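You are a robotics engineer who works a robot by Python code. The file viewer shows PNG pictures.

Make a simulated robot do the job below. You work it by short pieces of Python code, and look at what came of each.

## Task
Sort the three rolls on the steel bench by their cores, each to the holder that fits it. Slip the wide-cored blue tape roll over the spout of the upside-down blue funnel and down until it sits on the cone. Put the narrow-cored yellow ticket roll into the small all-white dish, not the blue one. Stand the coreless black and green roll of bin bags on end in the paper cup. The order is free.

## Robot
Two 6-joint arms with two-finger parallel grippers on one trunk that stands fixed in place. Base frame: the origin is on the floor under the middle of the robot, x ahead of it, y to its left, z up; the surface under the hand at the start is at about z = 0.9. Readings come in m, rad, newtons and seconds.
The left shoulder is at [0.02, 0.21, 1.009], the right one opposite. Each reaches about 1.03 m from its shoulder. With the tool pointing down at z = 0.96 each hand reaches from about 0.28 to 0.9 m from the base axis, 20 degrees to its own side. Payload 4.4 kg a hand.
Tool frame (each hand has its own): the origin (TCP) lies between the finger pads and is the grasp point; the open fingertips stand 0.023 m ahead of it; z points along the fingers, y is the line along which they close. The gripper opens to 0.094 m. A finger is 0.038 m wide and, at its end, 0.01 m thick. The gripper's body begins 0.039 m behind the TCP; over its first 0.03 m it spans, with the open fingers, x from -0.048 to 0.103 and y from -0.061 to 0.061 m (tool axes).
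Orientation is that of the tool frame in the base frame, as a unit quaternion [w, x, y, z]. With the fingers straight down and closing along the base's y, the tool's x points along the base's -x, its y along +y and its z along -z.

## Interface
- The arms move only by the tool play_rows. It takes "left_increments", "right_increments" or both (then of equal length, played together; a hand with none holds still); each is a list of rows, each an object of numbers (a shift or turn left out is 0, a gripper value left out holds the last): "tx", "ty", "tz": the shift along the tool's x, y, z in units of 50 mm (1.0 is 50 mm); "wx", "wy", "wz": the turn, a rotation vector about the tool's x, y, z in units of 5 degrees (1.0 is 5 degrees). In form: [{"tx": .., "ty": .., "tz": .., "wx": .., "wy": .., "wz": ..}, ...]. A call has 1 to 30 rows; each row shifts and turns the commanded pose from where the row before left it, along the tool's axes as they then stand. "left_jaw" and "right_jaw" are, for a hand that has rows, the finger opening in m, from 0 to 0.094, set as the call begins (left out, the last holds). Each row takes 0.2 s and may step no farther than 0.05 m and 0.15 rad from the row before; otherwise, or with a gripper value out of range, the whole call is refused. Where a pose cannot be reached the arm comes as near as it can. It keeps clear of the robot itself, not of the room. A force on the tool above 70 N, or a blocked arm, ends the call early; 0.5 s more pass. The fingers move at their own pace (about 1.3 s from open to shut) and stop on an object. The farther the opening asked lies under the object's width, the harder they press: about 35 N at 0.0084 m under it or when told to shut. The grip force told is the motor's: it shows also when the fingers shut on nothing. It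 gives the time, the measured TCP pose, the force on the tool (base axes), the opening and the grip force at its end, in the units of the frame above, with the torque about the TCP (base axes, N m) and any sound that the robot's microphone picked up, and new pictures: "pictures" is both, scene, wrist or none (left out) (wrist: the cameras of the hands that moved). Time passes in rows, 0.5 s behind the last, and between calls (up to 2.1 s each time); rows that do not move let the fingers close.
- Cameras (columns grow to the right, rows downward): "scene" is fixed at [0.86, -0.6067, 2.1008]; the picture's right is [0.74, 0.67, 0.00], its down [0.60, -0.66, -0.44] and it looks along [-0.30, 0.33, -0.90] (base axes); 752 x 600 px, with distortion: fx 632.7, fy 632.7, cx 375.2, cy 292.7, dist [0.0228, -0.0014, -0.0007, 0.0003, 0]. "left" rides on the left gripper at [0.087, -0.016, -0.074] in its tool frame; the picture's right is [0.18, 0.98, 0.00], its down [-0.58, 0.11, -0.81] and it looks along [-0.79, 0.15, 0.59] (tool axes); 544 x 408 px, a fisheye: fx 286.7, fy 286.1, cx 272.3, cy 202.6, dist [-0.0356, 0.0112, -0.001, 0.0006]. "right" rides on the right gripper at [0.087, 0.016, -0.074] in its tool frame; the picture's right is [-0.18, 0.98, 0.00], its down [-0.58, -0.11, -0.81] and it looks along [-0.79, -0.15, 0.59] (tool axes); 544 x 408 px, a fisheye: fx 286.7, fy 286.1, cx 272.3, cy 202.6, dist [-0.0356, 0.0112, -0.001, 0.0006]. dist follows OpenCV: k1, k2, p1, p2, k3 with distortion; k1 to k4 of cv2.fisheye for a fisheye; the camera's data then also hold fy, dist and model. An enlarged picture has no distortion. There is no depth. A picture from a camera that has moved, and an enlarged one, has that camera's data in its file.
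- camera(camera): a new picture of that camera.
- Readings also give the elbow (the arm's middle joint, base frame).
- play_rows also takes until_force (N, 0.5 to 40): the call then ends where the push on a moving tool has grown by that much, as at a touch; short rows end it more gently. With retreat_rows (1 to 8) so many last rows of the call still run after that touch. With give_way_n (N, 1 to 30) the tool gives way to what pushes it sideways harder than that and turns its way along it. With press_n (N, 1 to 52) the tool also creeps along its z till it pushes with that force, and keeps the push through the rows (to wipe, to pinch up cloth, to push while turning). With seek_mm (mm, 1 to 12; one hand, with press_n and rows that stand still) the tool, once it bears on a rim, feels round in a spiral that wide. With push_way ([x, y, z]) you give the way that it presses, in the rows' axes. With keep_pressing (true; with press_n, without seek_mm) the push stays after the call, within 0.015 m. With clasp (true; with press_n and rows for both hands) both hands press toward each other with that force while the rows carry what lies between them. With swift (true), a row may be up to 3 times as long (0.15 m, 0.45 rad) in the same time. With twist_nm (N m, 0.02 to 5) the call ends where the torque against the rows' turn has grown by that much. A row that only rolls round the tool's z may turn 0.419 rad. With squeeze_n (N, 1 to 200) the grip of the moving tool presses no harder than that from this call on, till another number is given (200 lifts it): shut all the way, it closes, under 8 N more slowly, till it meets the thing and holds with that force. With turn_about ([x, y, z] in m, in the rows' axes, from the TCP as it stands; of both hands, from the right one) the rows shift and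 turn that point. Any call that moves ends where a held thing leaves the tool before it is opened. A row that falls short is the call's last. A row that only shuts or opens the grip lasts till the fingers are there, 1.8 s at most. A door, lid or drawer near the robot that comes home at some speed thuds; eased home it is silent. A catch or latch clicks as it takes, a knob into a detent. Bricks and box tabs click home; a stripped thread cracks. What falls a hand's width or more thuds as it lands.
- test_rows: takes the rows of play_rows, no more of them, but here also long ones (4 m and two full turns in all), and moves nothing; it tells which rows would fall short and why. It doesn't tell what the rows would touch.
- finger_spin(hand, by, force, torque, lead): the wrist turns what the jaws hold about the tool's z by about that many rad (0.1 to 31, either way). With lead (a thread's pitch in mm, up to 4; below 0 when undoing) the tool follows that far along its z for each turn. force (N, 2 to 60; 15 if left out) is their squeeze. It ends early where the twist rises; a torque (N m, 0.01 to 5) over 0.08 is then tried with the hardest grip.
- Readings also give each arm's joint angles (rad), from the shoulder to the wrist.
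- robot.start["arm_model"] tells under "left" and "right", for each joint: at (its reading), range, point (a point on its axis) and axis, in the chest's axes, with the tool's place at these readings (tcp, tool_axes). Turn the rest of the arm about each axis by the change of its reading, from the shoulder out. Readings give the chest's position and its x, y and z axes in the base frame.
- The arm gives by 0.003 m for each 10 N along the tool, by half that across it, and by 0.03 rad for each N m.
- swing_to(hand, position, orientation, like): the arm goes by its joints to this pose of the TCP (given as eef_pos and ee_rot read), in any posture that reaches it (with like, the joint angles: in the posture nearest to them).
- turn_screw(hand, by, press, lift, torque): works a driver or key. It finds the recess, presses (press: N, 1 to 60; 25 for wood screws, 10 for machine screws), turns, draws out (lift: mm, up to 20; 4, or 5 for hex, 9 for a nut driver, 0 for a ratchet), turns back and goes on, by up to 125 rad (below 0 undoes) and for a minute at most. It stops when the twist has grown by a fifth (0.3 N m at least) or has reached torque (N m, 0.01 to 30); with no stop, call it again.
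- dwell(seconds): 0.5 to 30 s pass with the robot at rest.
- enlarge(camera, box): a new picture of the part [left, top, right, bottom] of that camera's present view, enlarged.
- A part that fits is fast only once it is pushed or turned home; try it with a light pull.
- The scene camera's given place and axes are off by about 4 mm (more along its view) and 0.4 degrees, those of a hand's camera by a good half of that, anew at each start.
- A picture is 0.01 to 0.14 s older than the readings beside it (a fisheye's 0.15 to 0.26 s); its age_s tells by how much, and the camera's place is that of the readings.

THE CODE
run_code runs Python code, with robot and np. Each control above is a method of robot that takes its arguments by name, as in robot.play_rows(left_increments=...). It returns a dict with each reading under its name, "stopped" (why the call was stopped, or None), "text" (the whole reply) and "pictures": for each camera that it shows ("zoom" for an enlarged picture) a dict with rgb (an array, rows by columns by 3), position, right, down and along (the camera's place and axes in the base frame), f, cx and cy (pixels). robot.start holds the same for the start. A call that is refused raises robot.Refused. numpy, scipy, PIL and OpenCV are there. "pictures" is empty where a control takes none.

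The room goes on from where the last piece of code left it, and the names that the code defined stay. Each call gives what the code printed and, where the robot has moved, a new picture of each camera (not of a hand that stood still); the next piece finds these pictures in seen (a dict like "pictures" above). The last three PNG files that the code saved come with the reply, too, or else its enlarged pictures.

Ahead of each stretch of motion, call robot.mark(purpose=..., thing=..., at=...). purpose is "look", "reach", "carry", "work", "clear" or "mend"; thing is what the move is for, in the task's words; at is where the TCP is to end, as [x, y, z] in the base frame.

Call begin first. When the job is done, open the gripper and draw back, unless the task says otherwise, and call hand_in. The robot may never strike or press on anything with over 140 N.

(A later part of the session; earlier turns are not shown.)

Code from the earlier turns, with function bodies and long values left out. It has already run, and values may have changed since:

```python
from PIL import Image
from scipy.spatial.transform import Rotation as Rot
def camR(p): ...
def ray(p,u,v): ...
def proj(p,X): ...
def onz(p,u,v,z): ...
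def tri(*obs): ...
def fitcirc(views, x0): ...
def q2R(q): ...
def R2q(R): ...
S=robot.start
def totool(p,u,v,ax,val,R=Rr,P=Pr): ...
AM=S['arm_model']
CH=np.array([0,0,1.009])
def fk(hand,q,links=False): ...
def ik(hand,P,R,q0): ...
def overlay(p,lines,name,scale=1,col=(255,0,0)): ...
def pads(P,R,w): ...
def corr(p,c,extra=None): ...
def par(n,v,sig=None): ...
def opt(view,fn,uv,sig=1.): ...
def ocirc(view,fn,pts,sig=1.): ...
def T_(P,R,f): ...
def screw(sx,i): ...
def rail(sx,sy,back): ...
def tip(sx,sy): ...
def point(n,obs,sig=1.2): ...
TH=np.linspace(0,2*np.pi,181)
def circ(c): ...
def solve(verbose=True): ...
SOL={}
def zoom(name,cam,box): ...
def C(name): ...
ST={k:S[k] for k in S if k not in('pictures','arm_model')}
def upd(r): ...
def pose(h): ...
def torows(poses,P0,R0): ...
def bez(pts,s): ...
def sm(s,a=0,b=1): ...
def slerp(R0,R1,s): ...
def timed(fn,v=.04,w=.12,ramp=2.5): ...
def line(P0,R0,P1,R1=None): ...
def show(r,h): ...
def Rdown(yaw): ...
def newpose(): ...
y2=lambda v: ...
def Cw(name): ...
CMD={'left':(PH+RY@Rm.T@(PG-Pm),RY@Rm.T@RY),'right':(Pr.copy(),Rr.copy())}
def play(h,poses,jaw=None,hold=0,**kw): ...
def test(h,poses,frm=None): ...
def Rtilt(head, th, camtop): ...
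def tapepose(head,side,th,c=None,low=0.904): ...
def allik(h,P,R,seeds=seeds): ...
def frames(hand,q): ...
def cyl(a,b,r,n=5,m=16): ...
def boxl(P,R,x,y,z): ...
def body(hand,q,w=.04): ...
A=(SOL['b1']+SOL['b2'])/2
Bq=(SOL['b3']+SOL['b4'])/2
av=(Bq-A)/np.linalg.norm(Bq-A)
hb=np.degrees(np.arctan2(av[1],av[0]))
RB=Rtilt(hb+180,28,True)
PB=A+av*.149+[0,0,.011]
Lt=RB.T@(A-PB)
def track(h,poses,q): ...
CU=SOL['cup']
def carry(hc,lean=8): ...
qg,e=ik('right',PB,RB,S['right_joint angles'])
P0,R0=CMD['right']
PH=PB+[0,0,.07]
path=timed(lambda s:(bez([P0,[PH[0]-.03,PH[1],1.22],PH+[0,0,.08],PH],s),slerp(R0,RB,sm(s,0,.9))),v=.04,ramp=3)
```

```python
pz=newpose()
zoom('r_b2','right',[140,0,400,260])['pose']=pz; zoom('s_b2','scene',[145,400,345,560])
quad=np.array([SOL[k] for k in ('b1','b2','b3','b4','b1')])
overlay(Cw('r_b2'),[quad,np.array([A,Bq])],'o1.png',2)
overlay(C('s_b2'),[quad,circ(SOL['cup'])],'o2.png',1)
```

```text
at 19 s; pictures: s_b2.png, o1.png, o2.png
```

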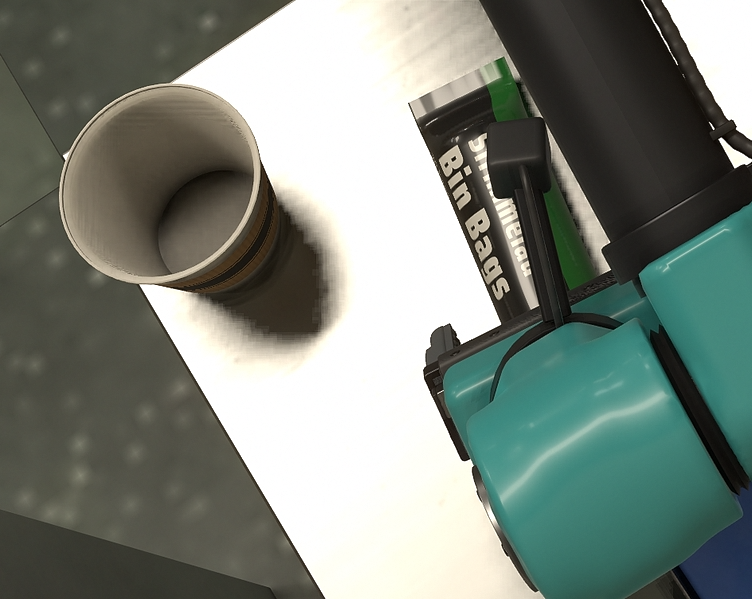

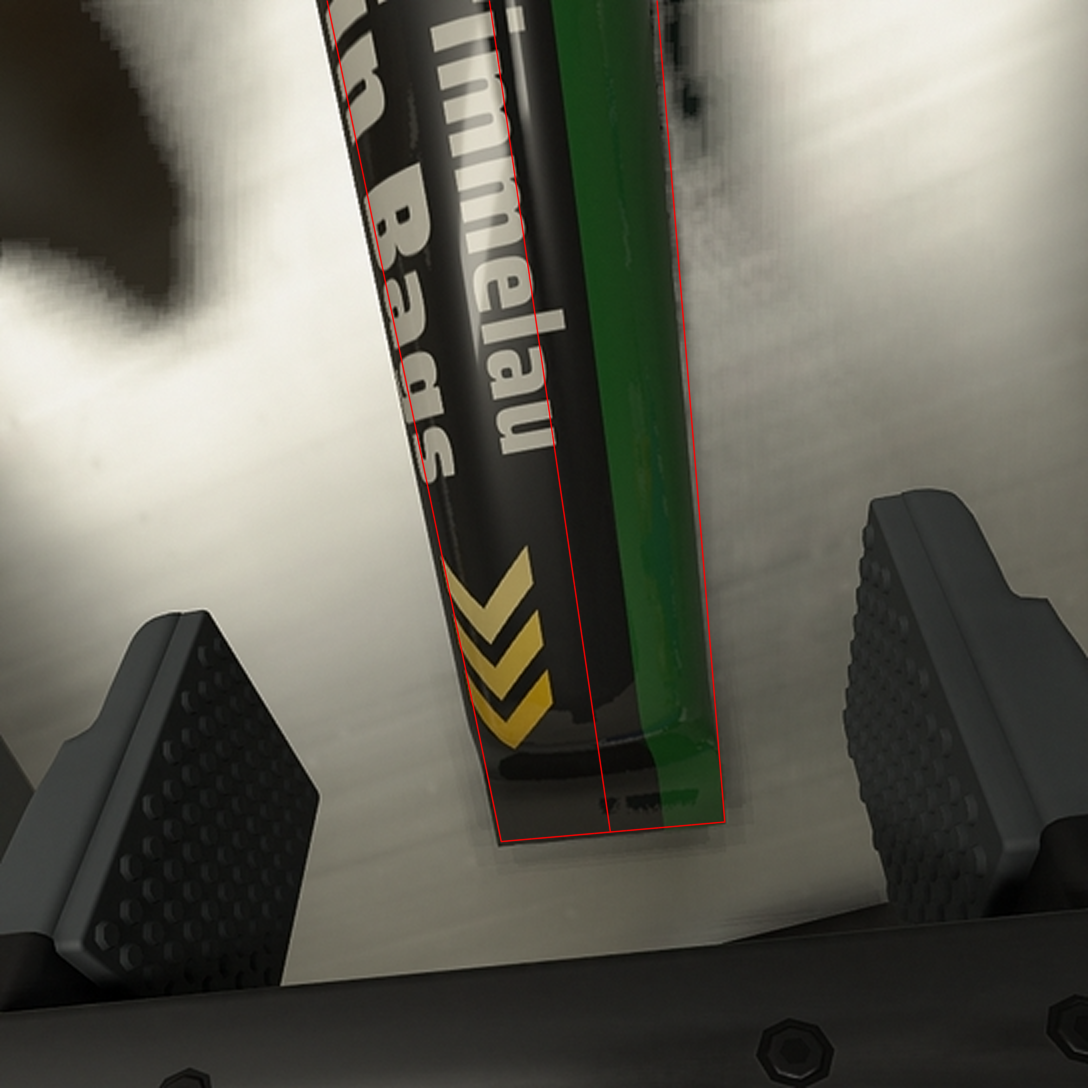

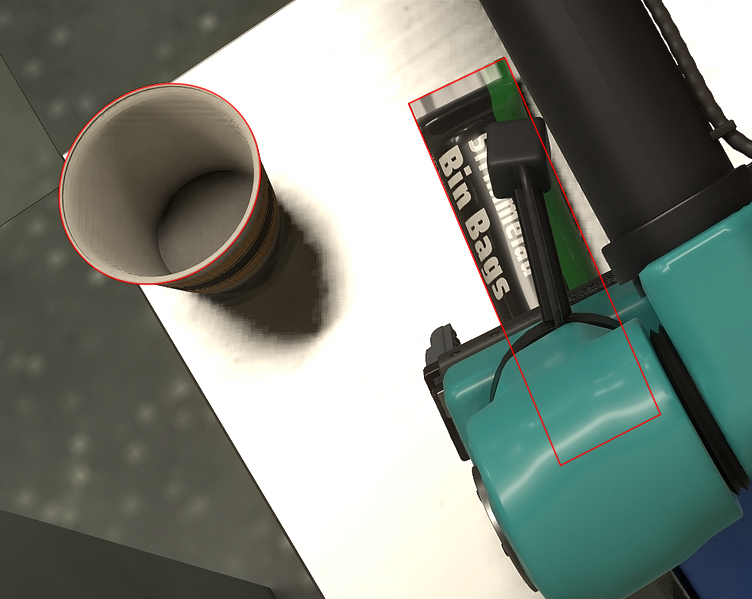

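```python
opt('r_b2',lambda v:v['b3'],(362,410.5),1.2); opt('r_b2',lambda v:v['b4'],(249,422.5),1.2)
P0,R0=CMD['right']; PB2=PB+[0,-.0005,.0005]
r=play('right',timed(line(P0,R0,PB2),v=.025,ramp=2))
r=play('right',[],jaw=0.0,hold=1,squeeze_n=28)
```

```text
{'stopped': None, 't': 20.0, 'right_eef_pos': [0.6441, -0.5741, 0.9313], 'right_ee_rot': [-0.238, 0.173, 0.955, 0.044], 'right_ft_force': [0.5, -0.1, -0.3], 'right_torque': [-0.02, -0.03, 0.01], 'right_grip_width': 0.0821, 'right_grip_force': 0.1, 'right_joint angles': [0.368, 0.948, 0.0, 0.869, -0.304, 1.702, 0.091], 'right_elbow': [0.3983, -0.4289, 1.1839], "right joints allow a turn about the tool's z of": [2.793, -2.967]}
["right joints allow a turn about the tool's z of: [2.793, -2.967]"]
err [-0.0009  0.0003 -0.0022] [ 0.0016 -0.0005 -0.0005]
{'stopped': None, 't': 21.4, 'right_eef_pos': [0.6441, -0.574, 0.9311], 'right_ee_rot': [-0.238, 0.174, 0.954, 0.044], 'right_ft_force': [-0.1, -0.4, 0.5], 'right_mean force': [0.09, 0.4, -0.18], 'right_torque': [-0.03, -0.02, 0.0], 'right_grip_width': 0.0496, 'right_grip_force': 27.3, 'right_joint angles': [0.368, 0.948, 0.0, 0.869, -0.304, 1.702, 0.091], 'right_elbow': [0.3983, -0.4289, 1.1839], "right joints allow a turn about the tool's z of": [2.793, -2.967]}
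["right joints allow a turn about the tool's z of: [2.793, -2.967]"]
err [-0.0009  0.0004 -0.0024] [ 0.0012  0.0001 -0.0028]
at 21 s; pictures: scene, right
```

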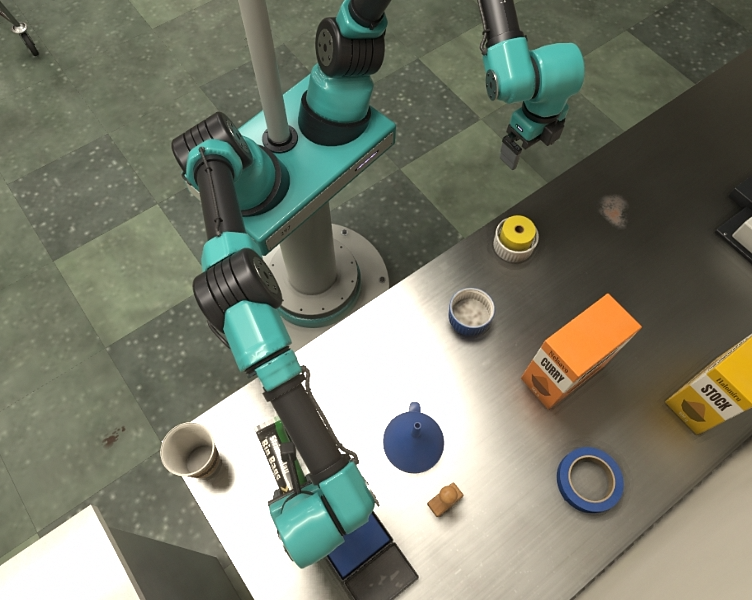

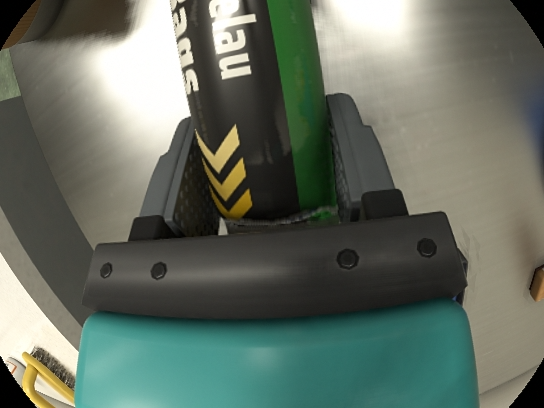

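```python
gref=robot.camera(camera='right')['pictures']['right']['rgb'].copy()
P,R=pose('right'); Lt=R.T@(A-P); print(Lt)
P0,R0=CMD['right']; A0=P0+R0@Lt
HC=8
def f(s):
    k=sm(s,.05,.95); Lh=np.r_[CU[:2],1.035]
    R=Rtilt(hb+(HC-hb)*sm(s,0,.8),-28+(90-7)*k,False)
    return bez([A0,A0+[0,0,.16],Lh+[0,0,.05],Lh],s)-R@Lt,R
path=timed(f,v=.035,w=.11,ramp=3); test('right',path)
robot.mark(purpose='carry',thing='roll of bin bags',at=(path[-1][0]-[0,0,.13]).tolist())
r=play('right',path)
```

```text
[0.1265 0.     0.0777]
19 every row is in reach
{'stopped': None, 't': 25.6, 'right_eef_pos': [0.4754, -0.6494, 1.1827], 'right_ee_rot': [0.46, -0.062, 0.885, 0.03], 'right_ft_force': [0.0, -0.1, -2.1], 'right_torque': [0.03, 0.02, -0.01], 'right_grip_width': 0.0496, 'right_grip_force': 27.4, 'right_joint angles': [0.709, 0.103, 0.0, 1.573, 0.735, 0.749, -1.389], 'right_elbow': [0.0869, -0.4216, 1.4215], "right joints allow a turn about the tool's z of": [4.363, -1.571]}
["right joints allow a turn about the tool's z of: [4.363, -1.571]"]
err [-0.0025  0.0006 -0.0005] [-0.0041  0.001  -0.0018]
at 26 s; pictures: scene, right
```

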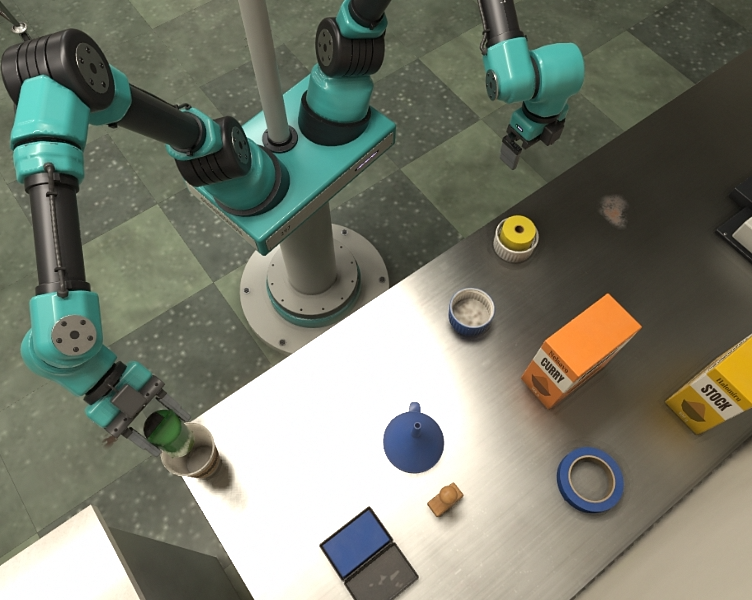

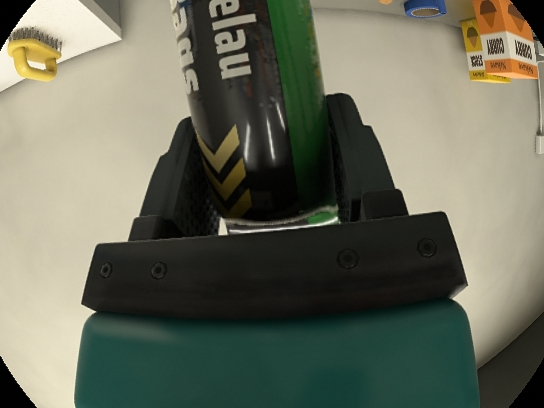

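```python
def bagwire(P,R):
    # roll outline in the world from the tool pose
    a=R@(RB.T@av); y=R[:,1]; n=np.cross(a,y); L=P+R@Lt
    out=[np.array([L+y*.026,L-y*.026,L+a*.19-y*.026,L+a*.19+y*.026,L+y*.026])]
    for s in (.035,.11,.155): out.append(L+a*s+np.outer(np.cos(TH[::6]),y*.026)+np.outer(np.sin(TH[::6]),n*.0225))
    return out
zoom('s_b3','scene',[100,360,270,500])
P,R=pose('right'); print('L',P+R@Lt,'cup',CU)
overlay(C('s_b3'),bagwire(P,R)+[circ(SOL['cup'])],'o2.png',1)
g=robot.camera(camera='right')['pictures']['right']['rgb']
Image.fromarray(np.hstack([gref,g])).save('o1.png')
```

```text
L [ 0.4664 -0.6512  1.0345] cup [ 0.4691 -0.6512  1.0128  0.0449]
at 26 s; pictures: s_b3.png, o2.png, o1.png
```

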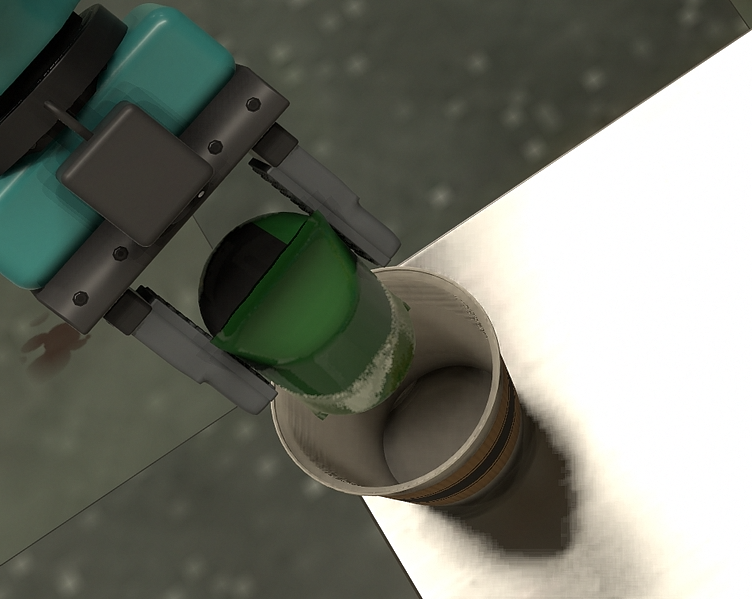

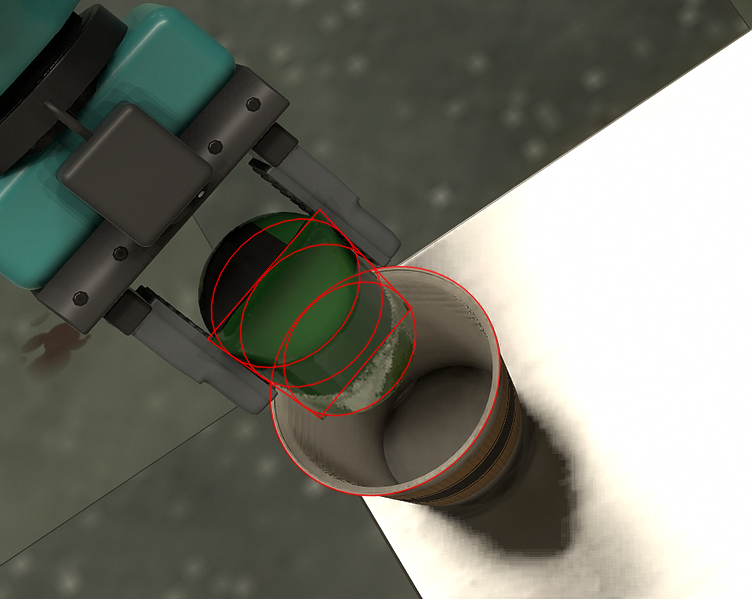

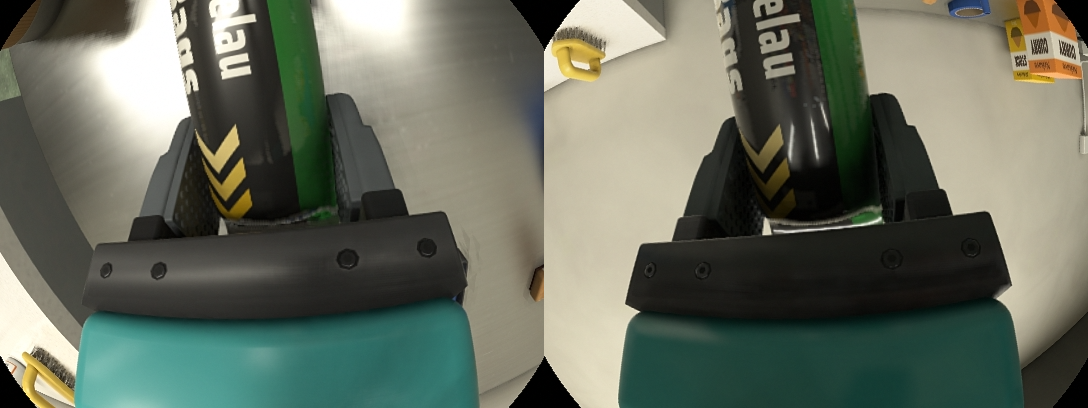

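```python
P0,R0=CMD['right']; L0=P0+R0@Lt
def g_(z,lean):
    R=Rtilt(HC,62-lean,False); return np.array([CU[0]+.002,CU[1],z])-R@Lt,R
def f(s):
    R=Rtilt(HC,62-7-1.5*s,False); L=L0+np.array([.002*sm(s,0,.4),0,(0.925-L0[2])*s]); return L-R@Lt,R
r=play('right',timed(f,v=.022,ramp=2))
print(pose('right')[0]+pose('right')[1]@Lt)
if not r['stopped']:
    r=play('right',[g_(z,8.5) for z in (.92,.915,.911,.908,.905,.902,.899)],until_force=3)
    print(pose('right')[0]+pose('right')[1]@Lt)
```

```text
{'stopped': None, 't': 27.5, 'right_eef_pos': [0.4824, -0.6489, 1.0726], 'right_ee_rot': [0.449, -0.061, 0.891, 0.031], 'right_ft_force': [-0.1, -1.0, -2.9], 'right_torque': [0.03, -0.03, 0.01], 'right_grip_width': 0.0496, 'right_grip_force': 26.8, 'right_joint angles': [0.775, 0.223, 0.0, 1.669, 0.927, 0.651, -1.674], 'right_elbow': [0.1231, -0.4578, 1.3949], "right joints allow a turn about the tool's z of": [4.538, -1.222]}
["right joints allow a turn about the tool's z of: [4.538, -1.222]"]
err [-0.0014  0.0006 -0.0003] [ 0.0004  0.0002 -0.0027]
[ 0.4697 -0.6506  0.9247]
{'stopped': "stopped in row 6 (right hand): the force on the tool changed by as much as was asked; the commanded pose now lies on the row's line, as far along as the tool got", 't': 29.3, 'right_eef_pos': [0.4823, -0.6495, 1.0549], 'right_ee_rot': [0.449, -0.062, 0.891, 0.032], 'right_ft_force': [-0.2, 0.1, -0.7], 'right_torque': [0.03, 0.01, -0.02], 'right_grip_width': 0.0496, 'right_grip_force': 26.8, 'right_joint angles': [0.787, 0.248, 0.0, 1.677, 0.965, 0.642, -1.728], 'right_elbow': [0.1277, -0.4628, 1.3876], "right joints allow a turn about the tool's z of": [4.712, -1.222]}
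["right joints allow a turn about the tool's z of: [4.712, -1.222]", "stopped in row 6 (right hand): the force on the tool changed by as much as was asked; the commanded pose now lies on the row's line, as far along as the tool got"]
err [0. 0. 0.] [0. 0. 0.]
[ 0.4696 -0.6511  0.907 ]
at 29 s; pictures: scene, right
```

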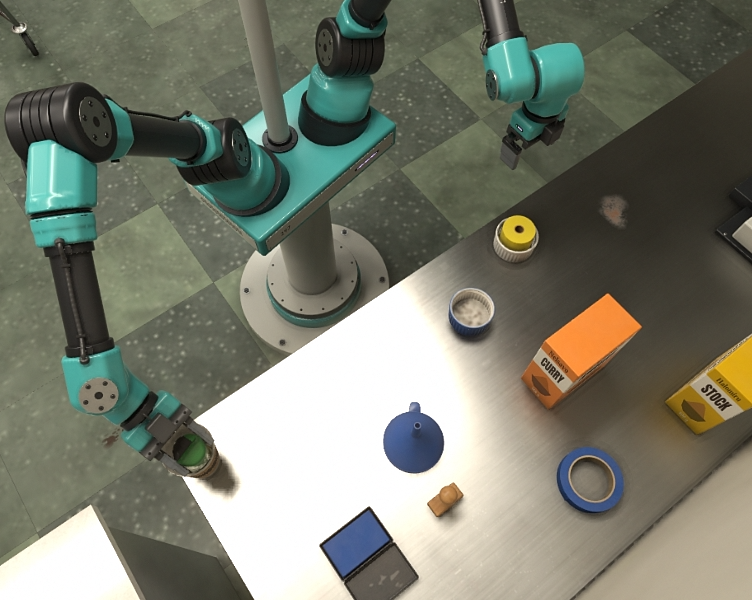

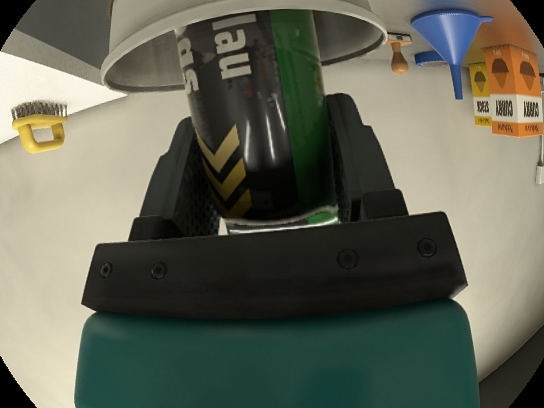

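```python
zoom('s_b4','scene',[130,390,250,490]); zoom('r_b4','right',[150,0,400,140])
P,R=pose('right'); print('L',P+R@Lt)
overlay(C('s_b4'),bagwire(P,R)+[circ(SOL['cup'])],'o2.png',1)
```

```text
L [ 0.4696 -0.6511  0.907 ]
at 29 s; pictures: s_b4.png, r_b4.png, o2.png
```

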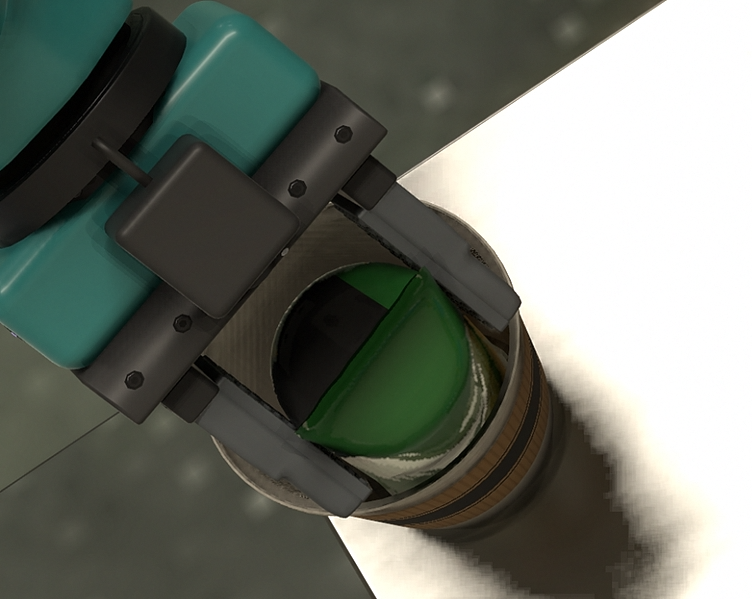

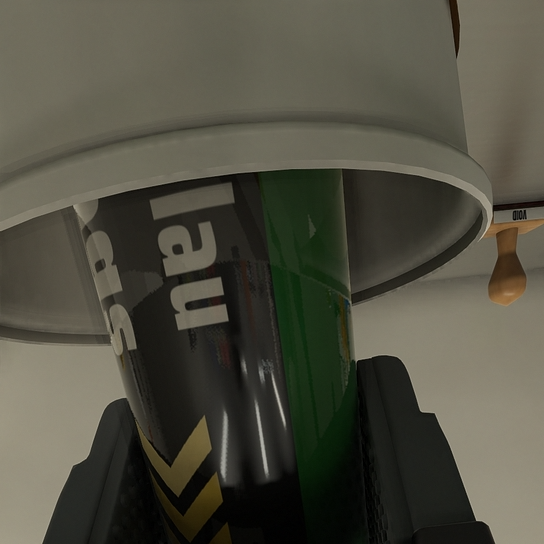

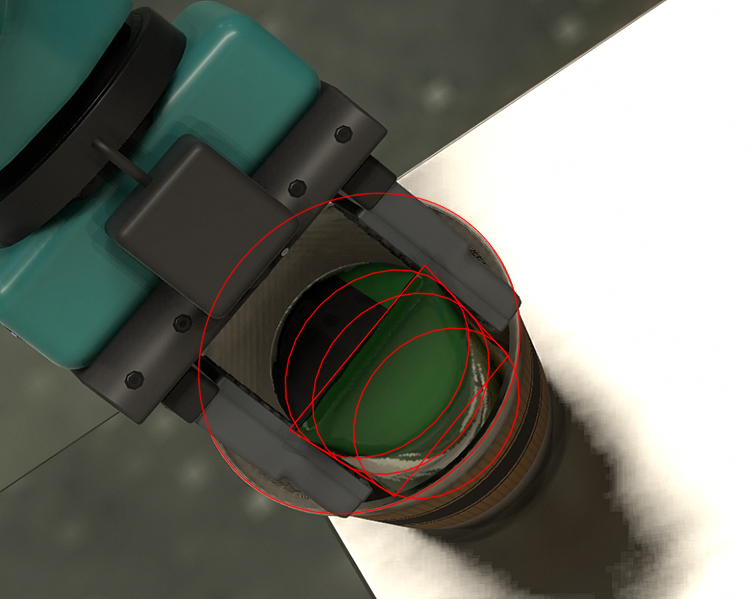

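```python
pz=newpose()
zoom('r_f5','right',[402,0,502,110])['pose']=pz
sp=SOL['spout']
overlay(Cw('r_f5'),[circ(np.r_[sp[:2],.903,.0578]),np.array([sp,np.r_[sp[:2],.9]]),circ(SOL['tape'][:4])],'o1.png',2)
```

```text
at 29 s; pictures: r_f5.png, o1.png
```

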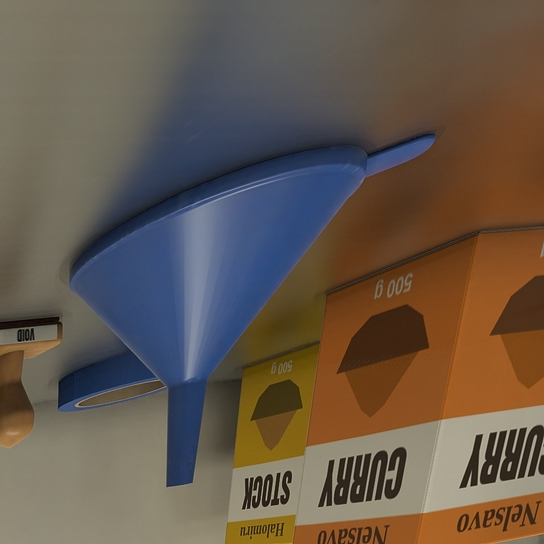

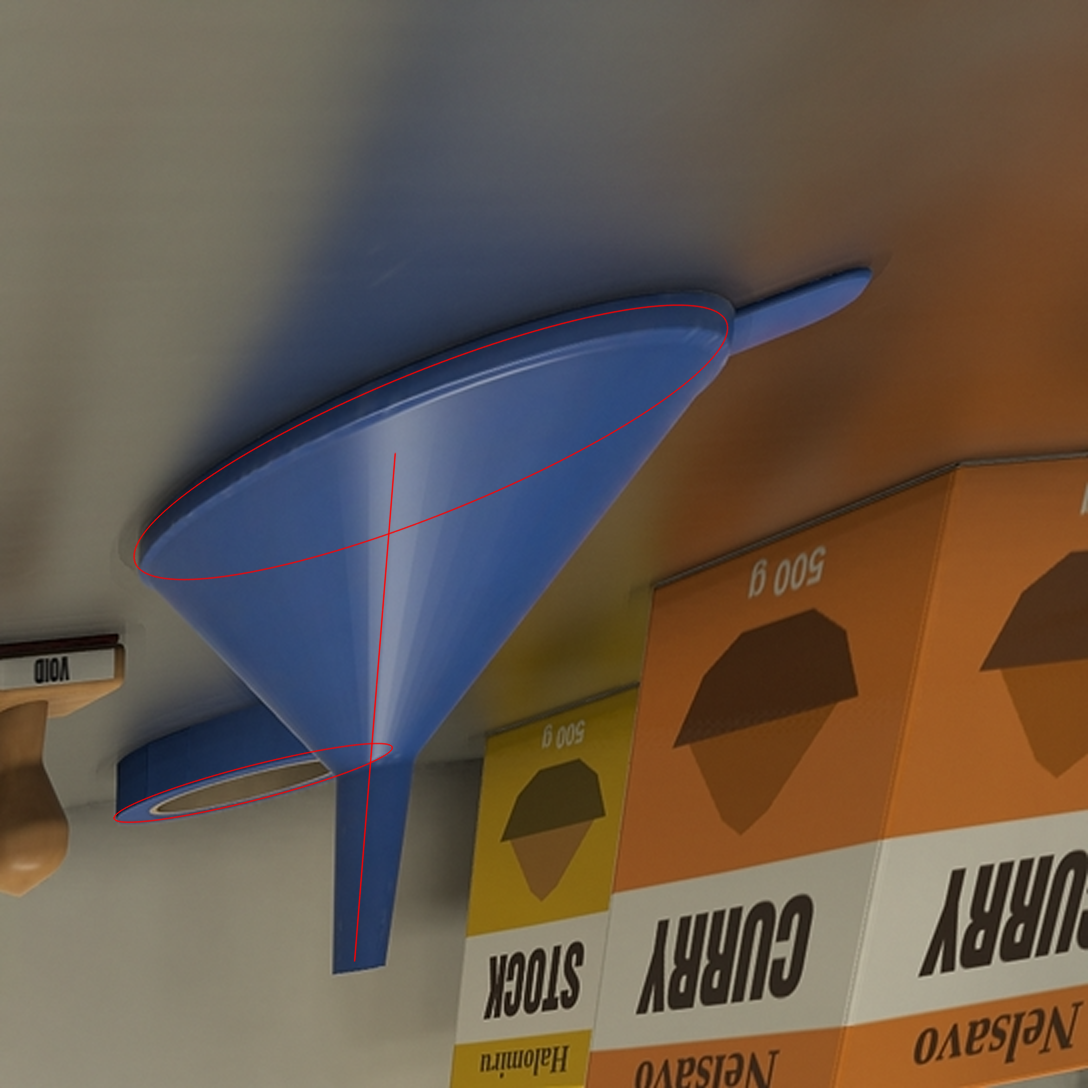

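```python
def tapepose(head,th,c=None,zb=0.8997,d=.013,rm=.046):
    c=SOL['tape'][:2] if c is None else np.array(c)
    h=np.radians(head); t=np.radians(th); u=np.array([np.cos(h),np.sin(h),0]); n=np.array([u[1],-u[0],0])
    R=Rtilt(head,th,True)
    fwd=(d*np.tan(t)-d/np.tan(t))/2
    corner=np.r_[c,zb+.024-d]+n*rm+u*fwd
    return corner-R@np.array([-.019,0,.023]),R
def sdbox(X,c,yaw,hs):
    Rz=Rot.from_euler('z',yaw,degrees=True).as_matrix(); q=np.abs((X-c)@Rz)-hs
    return np.linalg.norm(np.maximum(q,0),axis=1)+np.minimum(q.max(1),0)
def sdcyl(X,c,r,z1):
    a=np.hypot(X[:,0]-c[0],X[:,1]-c[1])-r; b=X[:,2]-z1
    return np.hypot(np.maximum(a,0),np.maximum(b,0))+np.minimum(np.maximum(a,b),0)
def sdfun(X):
    r=np.hypot(X[:,0]-sp[0],X[:,1]-sp[1])
    cone=((r-.056)*1.42+(X[:,2]-.906))/np.hypot(1,1.42)
    return np.minimum(np.maximum(cone,X[:,2]-.98),sdcyl(X,sp,.008,1.025))
OB={'curry':lambda X:sdbox(X,np.array([.856,-.049,1.0]),-11.3,np.array([.041,.081,.098])),
    'stock':lambda X:sdbox(X,np.array([1.09,.10,1.0]),-11.3,np.array([.041,.081,.098])),
    'funnel':sdfun,'bench':lambda X:X[:,2]-.9,
    'stamp':lambda X:sdcyl(X,(.842,-.403),.035,.975),
    'blue':lambda X:sdcyl(X,(.632,-.078),.046,.948),
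    'cup':lambda X:sdcyl(X,CU,.046,1.015),'roll':lambda X:sdcyl(X,CU[:2]+[.02,.003],.032,1.097)}
def dens(L): return np.concatenate([np.linspace(L[i],L[i+1],4) for i in range(len(L)-1)]) if len(L)<8 else L
def clear(q,w=.045,hand='right'):
    B={k:np.concatenate([dens(L) for L in v]) for k,v in body(hand,q,w).items()}
    out={}
    for o,fn in OB.items():
        dd={k:fn(X).min() for k,X in B.items()}; k=min(dd,key=dd.get); out[o]=(round(float(dd[k]),3),k)
    return out
def brief(c,lim=.06): return {k:v for k,v in c.items() if v[0]<lim}
qB=np.array([0.07,1.3,0,.44,2.5,-.43,.32])
for head,th in [(-3,57),(-6,56),(-6,58),(-9,56),(-12,56)]:
    P,R=tapepose(head,th); q,e=ik('right',P,R,qB); print(head,th,P,q.round(2),round(e,4),brief(clear(q)))
    for dP in ([-.015,0,.03],[-.03,0,.06]):
        q2,e=ik('right',P+dP,R,q); print('      ',dP,q2.round(2),round(e,4),brief(clear(q2)))
for head in (-25,-40,-55):
    for zb in (1.04,.934):
        P,R=tapepose(head,56,sp[:2],zb); q,e=ik('right',P,R,[.1,.6,0,1.7,1.2,-.5,1.6]); print('fun',head,P,q.round(2),round(e,4),brief(clear(q,.022)))
```

```text
-3 57 [ 1.003  -0.2396  0.9392] [ 0.09  1.33  0.    0.39  2.75 -0.41  0.04] 0.0 {'curry': (0.052, 'house'), 'funnel': (0.029, 'fore2'), 'bench': (0.011, 'f2'), 'stamp': (0.034, 'house')}
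       [-0.015, 0, 0.03] [ 0.08  1.21  0.    0.56  2.67 -0.36  0.13] 0.0 {'curry': (0.049, 'house'), 'funnel': (0.049, 'fore3'), 'bench': (0.041, 'f2')}
       [-0.03, 0, 0.06] [ 0.06  1.13  0.    0.66  2.62 -0.35  0.19] 0.0 {'curry': (0.05, 'grip')}
-6 56 [ 1.0006 -0.2392  0.9393] [ 0.08  1.33  0.    0.37  2.65 -0.45  0.17] 0.0 {'curry': (0.04, 'house'), 'funnel': (0.039, 'fore2'), 'bench': (0.011, 'f2'), 'stamp': (0.047, 'house')}
       [-0.015, 0, 0.03] [ 0.06  1.22  0.    0.53  2.56 -0.41  0.26] 0.0 {'curry': (0.038, 'house'), 'bench': (0.041, 'f2')}
       [-0.03, 0, 0.06] [ 0.05  1.13  0.    0.64  2.51 -0.4   0.32] 0.0 {'curry': (0.041, 'house')}
-6 58 [ 1.0007 -0.2392  0.939 ] [ 0.08  1.31  0.    0.41  2.6  -0.39  0.22] 0.0 {'curry': (0.038, 'house'), 'funnel': (0.039, 'fore2'), 'bench': (0.011, 'f2'), 'stamp': (0.046, 'house')}
       [-0.015, 0, 0.03] [ 0.06  1.21  0.    0.56  2.51 -0.37  0.32] 0.0 {'curry': (0.037, 'house'), 'bench': (0.041, 'f2')}
       [-0.03, 0, 0.06] [ 0.05  1.12  0.    0.67  2.45 -0.36  0.38] 0.0 {'curry': (0.039, 'house')}
-9 56 [ 0.9982 -0.2388  0.9393] [ 0.06  1.33  0.    0.37  2.54 -0.47  0.3 ] 0.0 {'curry': (0.028, 'house'), 'funnel': (0.049, 'fore2'), 'bench': (0.011, 'f2')}
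       [-0.015, 0, 0.03] [ 0.05  1.21  0.    0.53  2.45 -0.44  0.4 ] 0.0 {'curry': (0.028, 'house'), 'bench': (0.041, 'f2')}
       [-0.03, 0, 0.06] [ 0.03  1.13  0.    0.64  2.4  -0.44  0.46] 0.0 {'curry': (0.031, 'house')}
-12 56 [ 0.9959 -0.2382  0.9393] [ 0.05  1.32  0.    0.36  2.44 -0.5   0.43] 0.0 {'curry': (0.017, 'house'), 'funnel': (0.059, 'fore2'), 'bench': (0.011, 'f2')}
       [-0.015, 0, 0.03] [ 0.03  1.21  0.    0.52  2.35 -0.48  0.52] 0.0 {'curry': (0.018, 'house'), 'bench': (0.041, 'f2')}
       [-0.03, 0, 0.06] [ 0.02  1.13  0.    0.63  2.3  -0.47  0.58] 0.0 {'curry': (0.023, 'house')}
fun -25 [ 0.707  -0.399   1.0796] [ 0.11  0.46  0.    1.6   1.54 -0.45  1.48] 0.0 {'funnel': (0.03, 'f2')}
fun -25 [ 0.707  -0.399   0.9736] [ 0.12  0.6   0.    1.69  1.09 -0.51  1.98] 0.0 {'funnel': (-0.004, 'f2'), 'bench': (0.045, 'f2')}
fun -40 [ 0.6973 -0.3919  1.0796] [ 0.04  0.49  0.    1.59  1.54 -0.73  1.66] 0.0 {'funnel': (0.03, 'f2')}
fun -40 [ 0.6973 -0.3919  0.9736] [ 0.07  0.63  0.    1.67  1.28 -0.74  1.99] 0.0 {'funnel': (-0.004, 'f2'), 'bench': (0.045, 'f2')}
fun -55 [ 0.6898 -0.3824  1.0796] [-0.01  0.54  0.    1.53  1.61 -0.99  1.77] 0.0 {'funnel': (0.03, 'f2')}
fun -55 [ 0.6898 -0.3824  0.9736] [ 0.03  0.67  0.    1.6   1.44 -0.96  2.02] 0.0 {'funnel': (-0.004, 'f2'), 'bench': (0.045, 'f2')}
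at 29 s; pictures: none, as the robot has not moved
```

```python
PT,RT=tapepose(-6,57)
P0,R0=pose('right'); q0=np.array(ST['right_joint angles'])
u8=np.array([np.cos(np.radians(HC)),np.sin(np.radians(HC)),0])
for back,up,dP in [(.06,.10,[-.04,-.005,.09]),(.05,.13,[-.04,-.005,.09]),(.05,.13,[-.035,-.005,.07])]:
    PR=P0-u8*back+[0,0,up]; qa,e=ik('right',PR,R0,q0)
    PHv=PT+dP; qb,e2=ik('right',PHv,RT,qB)
    print(PR,qa.round(2),PHv,qb.round(2))
    for s in np.linspace(0,1,11):
        q=qa+(qb-qa)*s; P,R=fk('right',q); d=(PHv-PR)/np.linalg.norm(PHv-PR)
        print('  ',round(s,1),P.round(3),round(np.linalg.norm(np.cross(P-PR,d)),3),R[:,2].round(2),brief(clear(q,.08),.07))
```

```text
[ 0.4229 -0.6579  1.1549] [ 0.82  0.07  0.    1.66  0.81  0.8  -1.53] [ 0.9606 -0.2442  1.0292] [ 0.04  1.06  0.    0.71  2.49 -0.39  0.35]
   0.0 [ 0.423 -0.658  1.155] 0.0 [ 0.8   0.11 -0.59] {'roll': (0.049, 'f1')}
   0.1 [ 0.503 -0.661  1.158] 0.053 [ 0.88  0.07 -0.48] {'roll': (0.032, 'f2')}
   0.2 [ 0.579 -0.656  1.159] 0.097 [ 0.93  0.01 -0.37] {'cup': (0.063, 'cam'), 'roll': (-0.019, 'cam')}
   0.3 [ 0.65  -0.641  1.157] 0.131 [ 0.96 -0.04 -0.29] {'roll': (0.033, 'cam')}
   0.4 [ 0.717 -0.617  1.151] 0.153 [ 0.96 -0.1  -0.24] {'roll': (0.045, 'house')}
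   0.5 [ 0.778 -0.582  1.14 ] 0.163 [ 0.96 -0.16 -0.23] {}
   0.6 [ 0.832 -0.536  1.124] 0.159 [ 0.95 -0.2  -0.24] {'bench': (0.068, 'upper')}
   0.7 [ 0.879 -0.479  1.104] 0.141 [ 0.93 -0.21 -0.29] {'bench': (0.065, 'upper')}
   0.8 [ 0.917 -0.411  1.081] 0.108 [ 0.91 -0.2  -0.36] {'funnel': (0.06, 'house'), 'bench': (0.064, 'upper'), 'stamp': (0.069, 'f2')}
   0.9 [ 0.944 -0.332  1.055] 0.061 [ 0.88 -0.16 -0.45] {'bench': (0.062, 'upper')}
   1.0 [ 0.961 -0.244  1.029] 0.0 [ 0.83 -0.09 -0.54] {'curry': (0.051, 'grip'), 'bench': (0.061, 'upper')}
[ 0.4328 -0.6565  1.1849] [ 0.78  0.05  0.    1.61  0.74  0.81 -1.43] [ 0.9606 -0.2442  1.0292] [ 0.04  1.06  0.    0.71  2.49 -0.39  0.35]
   0.0 [ 0.433 -0.656  1.185] 0.0 [ 0.8   0.11 -0.59] {'roll': (0.067, 'f1')}
   0.1 [ 0.513 -0.656  1.187] 0.052 [ 0.88  0.08 -0.47] {'roll': (0.044, 'cam')}
   0.2 [ 0.588 -0.649  1.187] 0.095 [ 0.93  0.03 -0.35] {'roll': (0.008, 'cam')}
   0.3 [ 0.659 -0.633  1.184] 0.128 [ 0.96 -0.02 -0.27] {'roll': (0.055, 'cam')}
   0.4 [ 0.725 -0.608  1.175] 0.15 [ 0.97 -0.08 -0.21] {'roll': (0.067, 'house')}
   0.5 [ 0.784 -0.574  1.162] 0.16 [ 0.97 -0.14 -0.19] {}
   0.6 [ 0.837 -0.529  1.143] 0.156 [ 0.96 -0.18 -0.21] {'bench': (0.068, 'upper')}
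   0.7 [ 0.882 -0.474  1.119] 0.139 [ 0.94 -0.21 -0.27] {'bench': (0.066, 'upper')}
   0.8 [ 0.919 -0.407  1.091] 0.107 [ 0.92 -0.2  -0.35] {'funnel': (0.066, 'house'), 'bench': (0.064, 'upper')}
   0.9 [ 0.945 -0.33   1.06 ] 0.061 [ 0.88 -0.16 -0.44] {'bench': (0.062, 'upper')}
   1.0 [ 0.961 -0.244  1.029] 0.0 [ 0.83 -0.09 -0.54] {'curry': (0.051, 'grip'), 'bench': (0.061, 'upper')}
[ 0.4328 -0.6565  1.1849] [ 0.78  0.05  0.    1.61  0.74  0.81 -1.43] [ 0.9656 -0.2442  1.0092] [ 0.05  1.1   0.    0.69  2.48 -0.38  0.35]
   0.0 [ 0.433 -0.656  1.185] 0.0 [ 0.8   0.11 -0.59] {'roll': (0.067, 'f1')}
   0.1 [ 0.513 -0.657  1.186] 0.052 [ 0.88  0.08 -0.47] {'roll': (0.043, 'cam')}
   0.2 [ 0.59  -0.65   1.184] 0.096 [ 0.93  0.04 -0.36] {'roll': (0.005, 'cam')}
   0.3 [ 0.661 -0.634  1.179] 0.129 [ 0.96 -0.02 -0.27] {'roll': (0.053, 'cam')}
   0.4 [ 0.728 -0.609  1.169] 0.152 [ 0.97 -0.08 -0.22] {'roll': (0.061, 'house')}
   0.5 [ 0.788 -0.575  1.153] 0.162 [ 0.97 -0.13 -0.2 ] {}
   0.6 [ 0.841 -0.53   1.132] 0.158 [ 0.96 -0.18 -0.22] {'bench': (0.067, 'upper')}
   0.7 [ 0.887 -0.474  1.105] 0.14 [ 0.94 -0.2  -0.27] {'bench': (0.065, 'upper')}
   0.8 [ 0.924 -0.407  1.075] 0.108 [ 0.92 -0.2  -0.35] {'funnel': (0.052, 'house'), 'bench': (0.063, 'upper'), 'stamp': (0.065, 'grip')}
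   0.9 [ 0.951 -0.33   1.043] 0.061 [ 0.88 -0.16 -0.44] {'bench': (0.062, 'upper'), 'stamp': (0.062, 'gbox')}
   1.0 [ 0.966 -0.244  1.009] 0.0 [ 0.83 -0.09 -0.54] {'curry': (0.048, 'house'), 'bench': (0.06, 'upper')}
at 29 s; pictures: none, as the robot has not moved
```

```python
P0,R0=CMD['right']
PHv=PT+[-.035,-.005,.075]; qb,e2=ik('right',PHv,RT,qB)
for PR in ([.46,-.53,1.18],[.48,-.49,1.18]):
    PR=np.array(PR)
    fr=lambda s:(bez([P0,P0-R0[:,2]*.1,P0-u8*.07+[0,.03,.13],PR],s),R0)
    ps=[fr(s) for s in np.linspace(0,1,11)]; qs=track('right',ps,q0)
    for (P,R),q in zip(ps,qs): print('  r',P.round(3),q.round(2),brief(clear(q[:7],.078),.05))
    qa=qs[-1][:7]
    for s in np.linspace(0,1,11):
        q=qa+(qb-qa)*s; P,R=fk('right',q); d=(PHv-PR)/np.linalg.norm(PHv-PR)
        print('  ',round(s,1),P.round(3),round(np.linalg.norm(np.cross(P-PR,d)),3),R[:,2].round(2),brief(clear(q,.078),.08))
```

```text
r [ 0.482 -0.65   1.055] [ 0.79  0.25  0.    1.68  0.96  0.65 -1.73  0.  ] {'cup': (0.011, 'f2'), 'roll': (0.001, 'gbox')}
  r [ 0.461 -0.652  1.073] [ 0.81  0.2   0.    1.69  0.94  0.68 -1.71  0.  ] {'cup': (0.029, 'f2'), 'roll': (0.006, 'f2')}
  r [ 0.445 -0.651  1.091] [ 0.82  0.16  0.    1.71  0.92  0.71 -1.68  0.  ] {'cup': (0.047, 'f2'), 'roll': (0.006, 'f2')}
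  r [ 0.433 -0.647  1.109] [ 0.82  0.12  0.    1.72  0.89  0.73 -1.65  0.  ] {'roll': (0.013, 'f2')}
  r [ 0.427 -0.641  1.126] [ 0.81  0.08  0.    1.73  0.86  0.74 -1.61  0.  ] {'roll': (0.022, 'f2')}
  r [ 0.424 -0.631  1.142] [ 0.79  0.05  0.    1.74  0.84  0.73 -1.56  0.  ] {'roll': (0.029, 'f2')}
  r [ 0.425 -0.618  1.155] [ 0.76  0.01  0.    1.76  0.81  0.72 -1.51  0.  ] {'roll': (0.036, 'f2')}
  r [ 0.429 -0.602  1.166] [ 0.71 -0.01  0.    1.78  0.77  0.69 -1.46  0.  ] {'roll': (0.043, 'f2')}
  r [ 0.437 -0.582  1.175] [ 0.65 -0.04  0.    1.81  0.73  0.65 -1.39  0.  ] {}
  r [ 0.447 -0.558  1.179] [ 0.58 -0.05  0.    1.84  0.69  0.59 -1.32  0.  ] {}
  r [ 0.46 -0.53  1.18] [ 0.49 -0.06  0.    1.89  0.64  0.51 -1.24  0.  ] {}
   0.0 [ 0.46 -0.53  1.18] 0.0 [ 0.8   0.11 -0.59] {'roll': (0.066, 'f2')}
   0.1 [ 0.533 -0.531  1.186] 0.044 [ 0.87  0.09 -0.49] {'roll': (0.077, 'f2')}
   0.2 [ 0.603 -0.527  1.188] 0.08 [ 0.91  0.05 -0.4 ] {}
   0.3 [ 0.668 -0.518  1.185] 0.108 [ 0.94 -0.   -0.34] {}
   0.4 [ 0.73  -0.502  1.175] 0.126 [ 0.95 -0.06 -0.29] {'bench': (0.077, 'upper')}
   0.5 [ 0.786 -0.48   1.16 ] 0.134 [ 0.95 -0.11 -0.28] {'bench': (0.073, 'upper')}
   0.6 [ 0.836 -0.449  1.139] 0.13 [ 0.94 -0.15 -0.3 ] {'bench': (0.07, 'upper')}
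   0.7 [ 0.88  -0.41   1.112] 0.114 [ 0.92 -0.18 -0.34] {'bench': (0.067, 'upper')}
   0.8 [ 0.917 -0.362  1.082] 0.087 [ 0.9  -0.18 -0.4 ] {'funnel': (0.072, 'house'), 'bench': (0.064, 'upper'), 'stamp': (0.079, 'gbox')}
   0.9 [ 0.945 -0.307  1.049] 0.049 [ 0.87 -0.15 -0.47] {'bench': (0.062, 'upper'), 'stamp': (0.077, 'gbox')}
   1.0 [ 0.966 -0.244  1.014] 0.0 [ 0.83 -0.09 -0.54] {'curry': (0.049, 'house'), 'bench': (0.06, 'upper')}
  r [ 0.482 -0.65   1.055] [ 0.79  0.25  0.    1.68  0.96  0.65 -1.73  0.  ] {'cup': (0.011, 'f2'), 'roll': (0.001, 'gbox')}
  r [ 0.461 -0.652  1.073] [ 0.81  0.2   0.    1.69  0.94  0.68 -1.71  0.  ] {'cup': (0.029, 'f2'), 'roll': (0.006, 'f2')}
  r [ 0.445 -0.651  1.091] [ 0.82  0.16  0.    1.71  0.92  0.71 -1.68  0.  ] {'cup': (0.047, 'f2'), 'roll': (0.006, 'f2')}
  r [ 0.434 -0.646  1.109] [ 0.82  0.12  0.    1.72  0.89  0.72 -1.65  0.  ] {'roll': (0.012, 'f2')}
  r [ 0.428 -0.638  1.126] [ 0.81  0.08  0.    1.73  0.86  0.73 -1.61  0.  ] {'roll': (0.02, 'f2')}
  r [ 0.426 -0.626  1.142] [ 0.78  0.04  0.    1.75  0.83  0.72 -1.56  0.  ] {'roll': (0.026, 'f2')}
  r [ 0.429 -0.61   1.155] [ 0.73  0.01  0.    1.77  0.8   0.7  -1.5   0.  ] {'roll': (0.033, 'f2')}
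  r [ 0.436 -0.588  1.166] [ 0.67 -0.02  0.    1.8   0.76  0.65 -1.43  0.  ] {'roll': (0.041, 'f2')}
  r [ 0.447 -0.561  1.175] [ 0.59 -0.04  0.    1.84  0.71  0.59 -1.35  0.  ] {}
  r [ 0.462 -0.529  1.179] [ 0.49 -0.06  0.    1.89  0.63  0.5  -1.23  0.  ] {}
  r [ 0.48 -0.49  1.18] [ 0.36 -0.07  0.    1.94  0.52  0.4  -1.07  0.  ] {}
   0.0 [ 0.48 -0.49  1.18] 0.0 [ 0.8   0.11 -0.59] {}
   0.1 [ 0.549 -0.488  1.186] 0.038 [ 0.86  0.1  -0.5 ] {}
   0.2 [ 0.615 -0.483  1.188] 0.07 [ 0.91  0.06 -0.42] {}
   0.3 [ 0.678 -0.474  1.184] 0.095 [ 0.93  0.01 -0.36] {}
   0.4 [ 0.736 -0.46   1.175] 0.11 [ 0.95 -0.04 -0.32] {'bench': (0.078, 'upper')}
   0.5 [ 0.79  -0.44   1.159] 0.117 [ 0.95 -0.1  -0.31] {'bench': (0.074, 'upper')}
   0.6 [ 0.838 -0.415  1.138] 0.113 [ 0.94 -0.14 -0.32] {'bench': (0.07, 'upper')}
   0.7 [ 0.88  -0.382  1.111] 0.099 [ 0.92 -0.17 -0.36] {'funnel': (0.078, 'grip'), 'bench': (0.067, 'upper')}
   0.8 [ 0.916 -0.343  1.081] 0.076 [ 0.9  -0.17 -0.41] {'bench': (0.064, 'upper')}
   0.9 [ 0.944 -0.297  1.048] 0.042 [ 0.87 -0.14 -0.48] {'bench': (0.062, 'upper')}
   1.0 [ 0.966 -0.244  1.014] 0.0 [ 0.83 -0.09 -0.54] {'curry': (0.049, 'house'), 'bench': (0.06, 'upper')}
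at 29 s; pictures: none, as the robot has not moved
```

```python
PR=np.array([.48,-.49,1.18])
path=[(P0,R0)]*4+timed(fr,v=.035,ramp=3)
robot.mark(purpose='clear',thing='roll of bin bags',at=PR.tolist())
r=play('right',path,jaw=0.078)
```

```text
{'stopped': None, 't': 33.1, 'right_eef_pos': [0.4808, -0.4885, 1.1786], 'right_ee_rot': [0.449, -0.06, 0.891, 0.031], 'right_ft_force': [-0.9, 0.1, 0.0], 'right_torque': [0.02, 0.02, 0.01], 'right_grip_width': 0.078, 'right_grip_force': 0.1, 'right_joint angles': [0.36, -0.065, 0.0, 1.95, 0.517, 0.384, -1.059], 'right_elbow': [0.029, -0.3733, 1.4496], "right joints allow a turn about the tool's z of": [4.014, -1.92]}
["right joints allow a turn about the tool's z of: [4.014, -1.92]"]
err [ 0.0008  0.0015 -0.0014] [ 0.      0.     -0.0045]
at 33 s; pictures: scene, right
```

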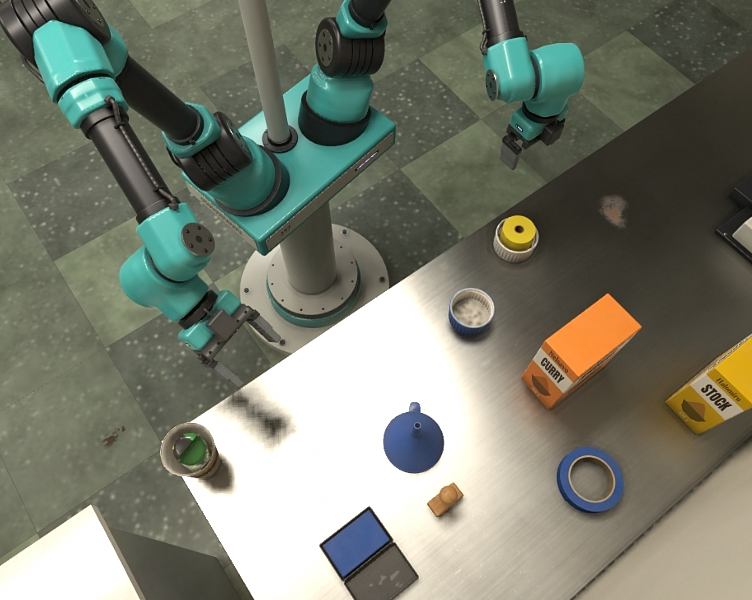

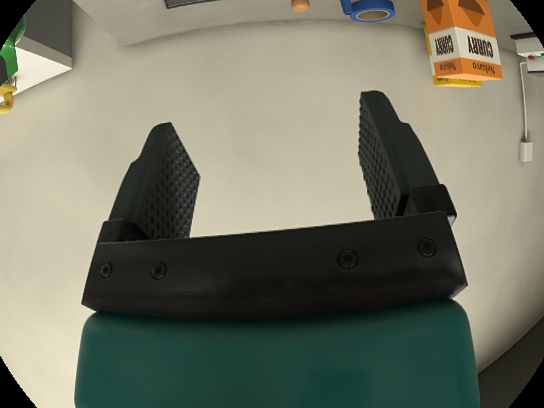

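```python
zoom('s_b5','scene',[130,390,250,490]); zoom('s_t5','scene',[370,380,650,540])
overlay(C('s_b5'),[circ(SOL['cup'])],'o2.png',1)
overlay(C('s_t5'),[circ(SOL['tape'][:4]),circ(np.r_[sp[:2],.903,.0578]),sp],'o1.png',1)
```

```text
at 33 s; pictures: s_t5.png, o2.png, o1.png
```

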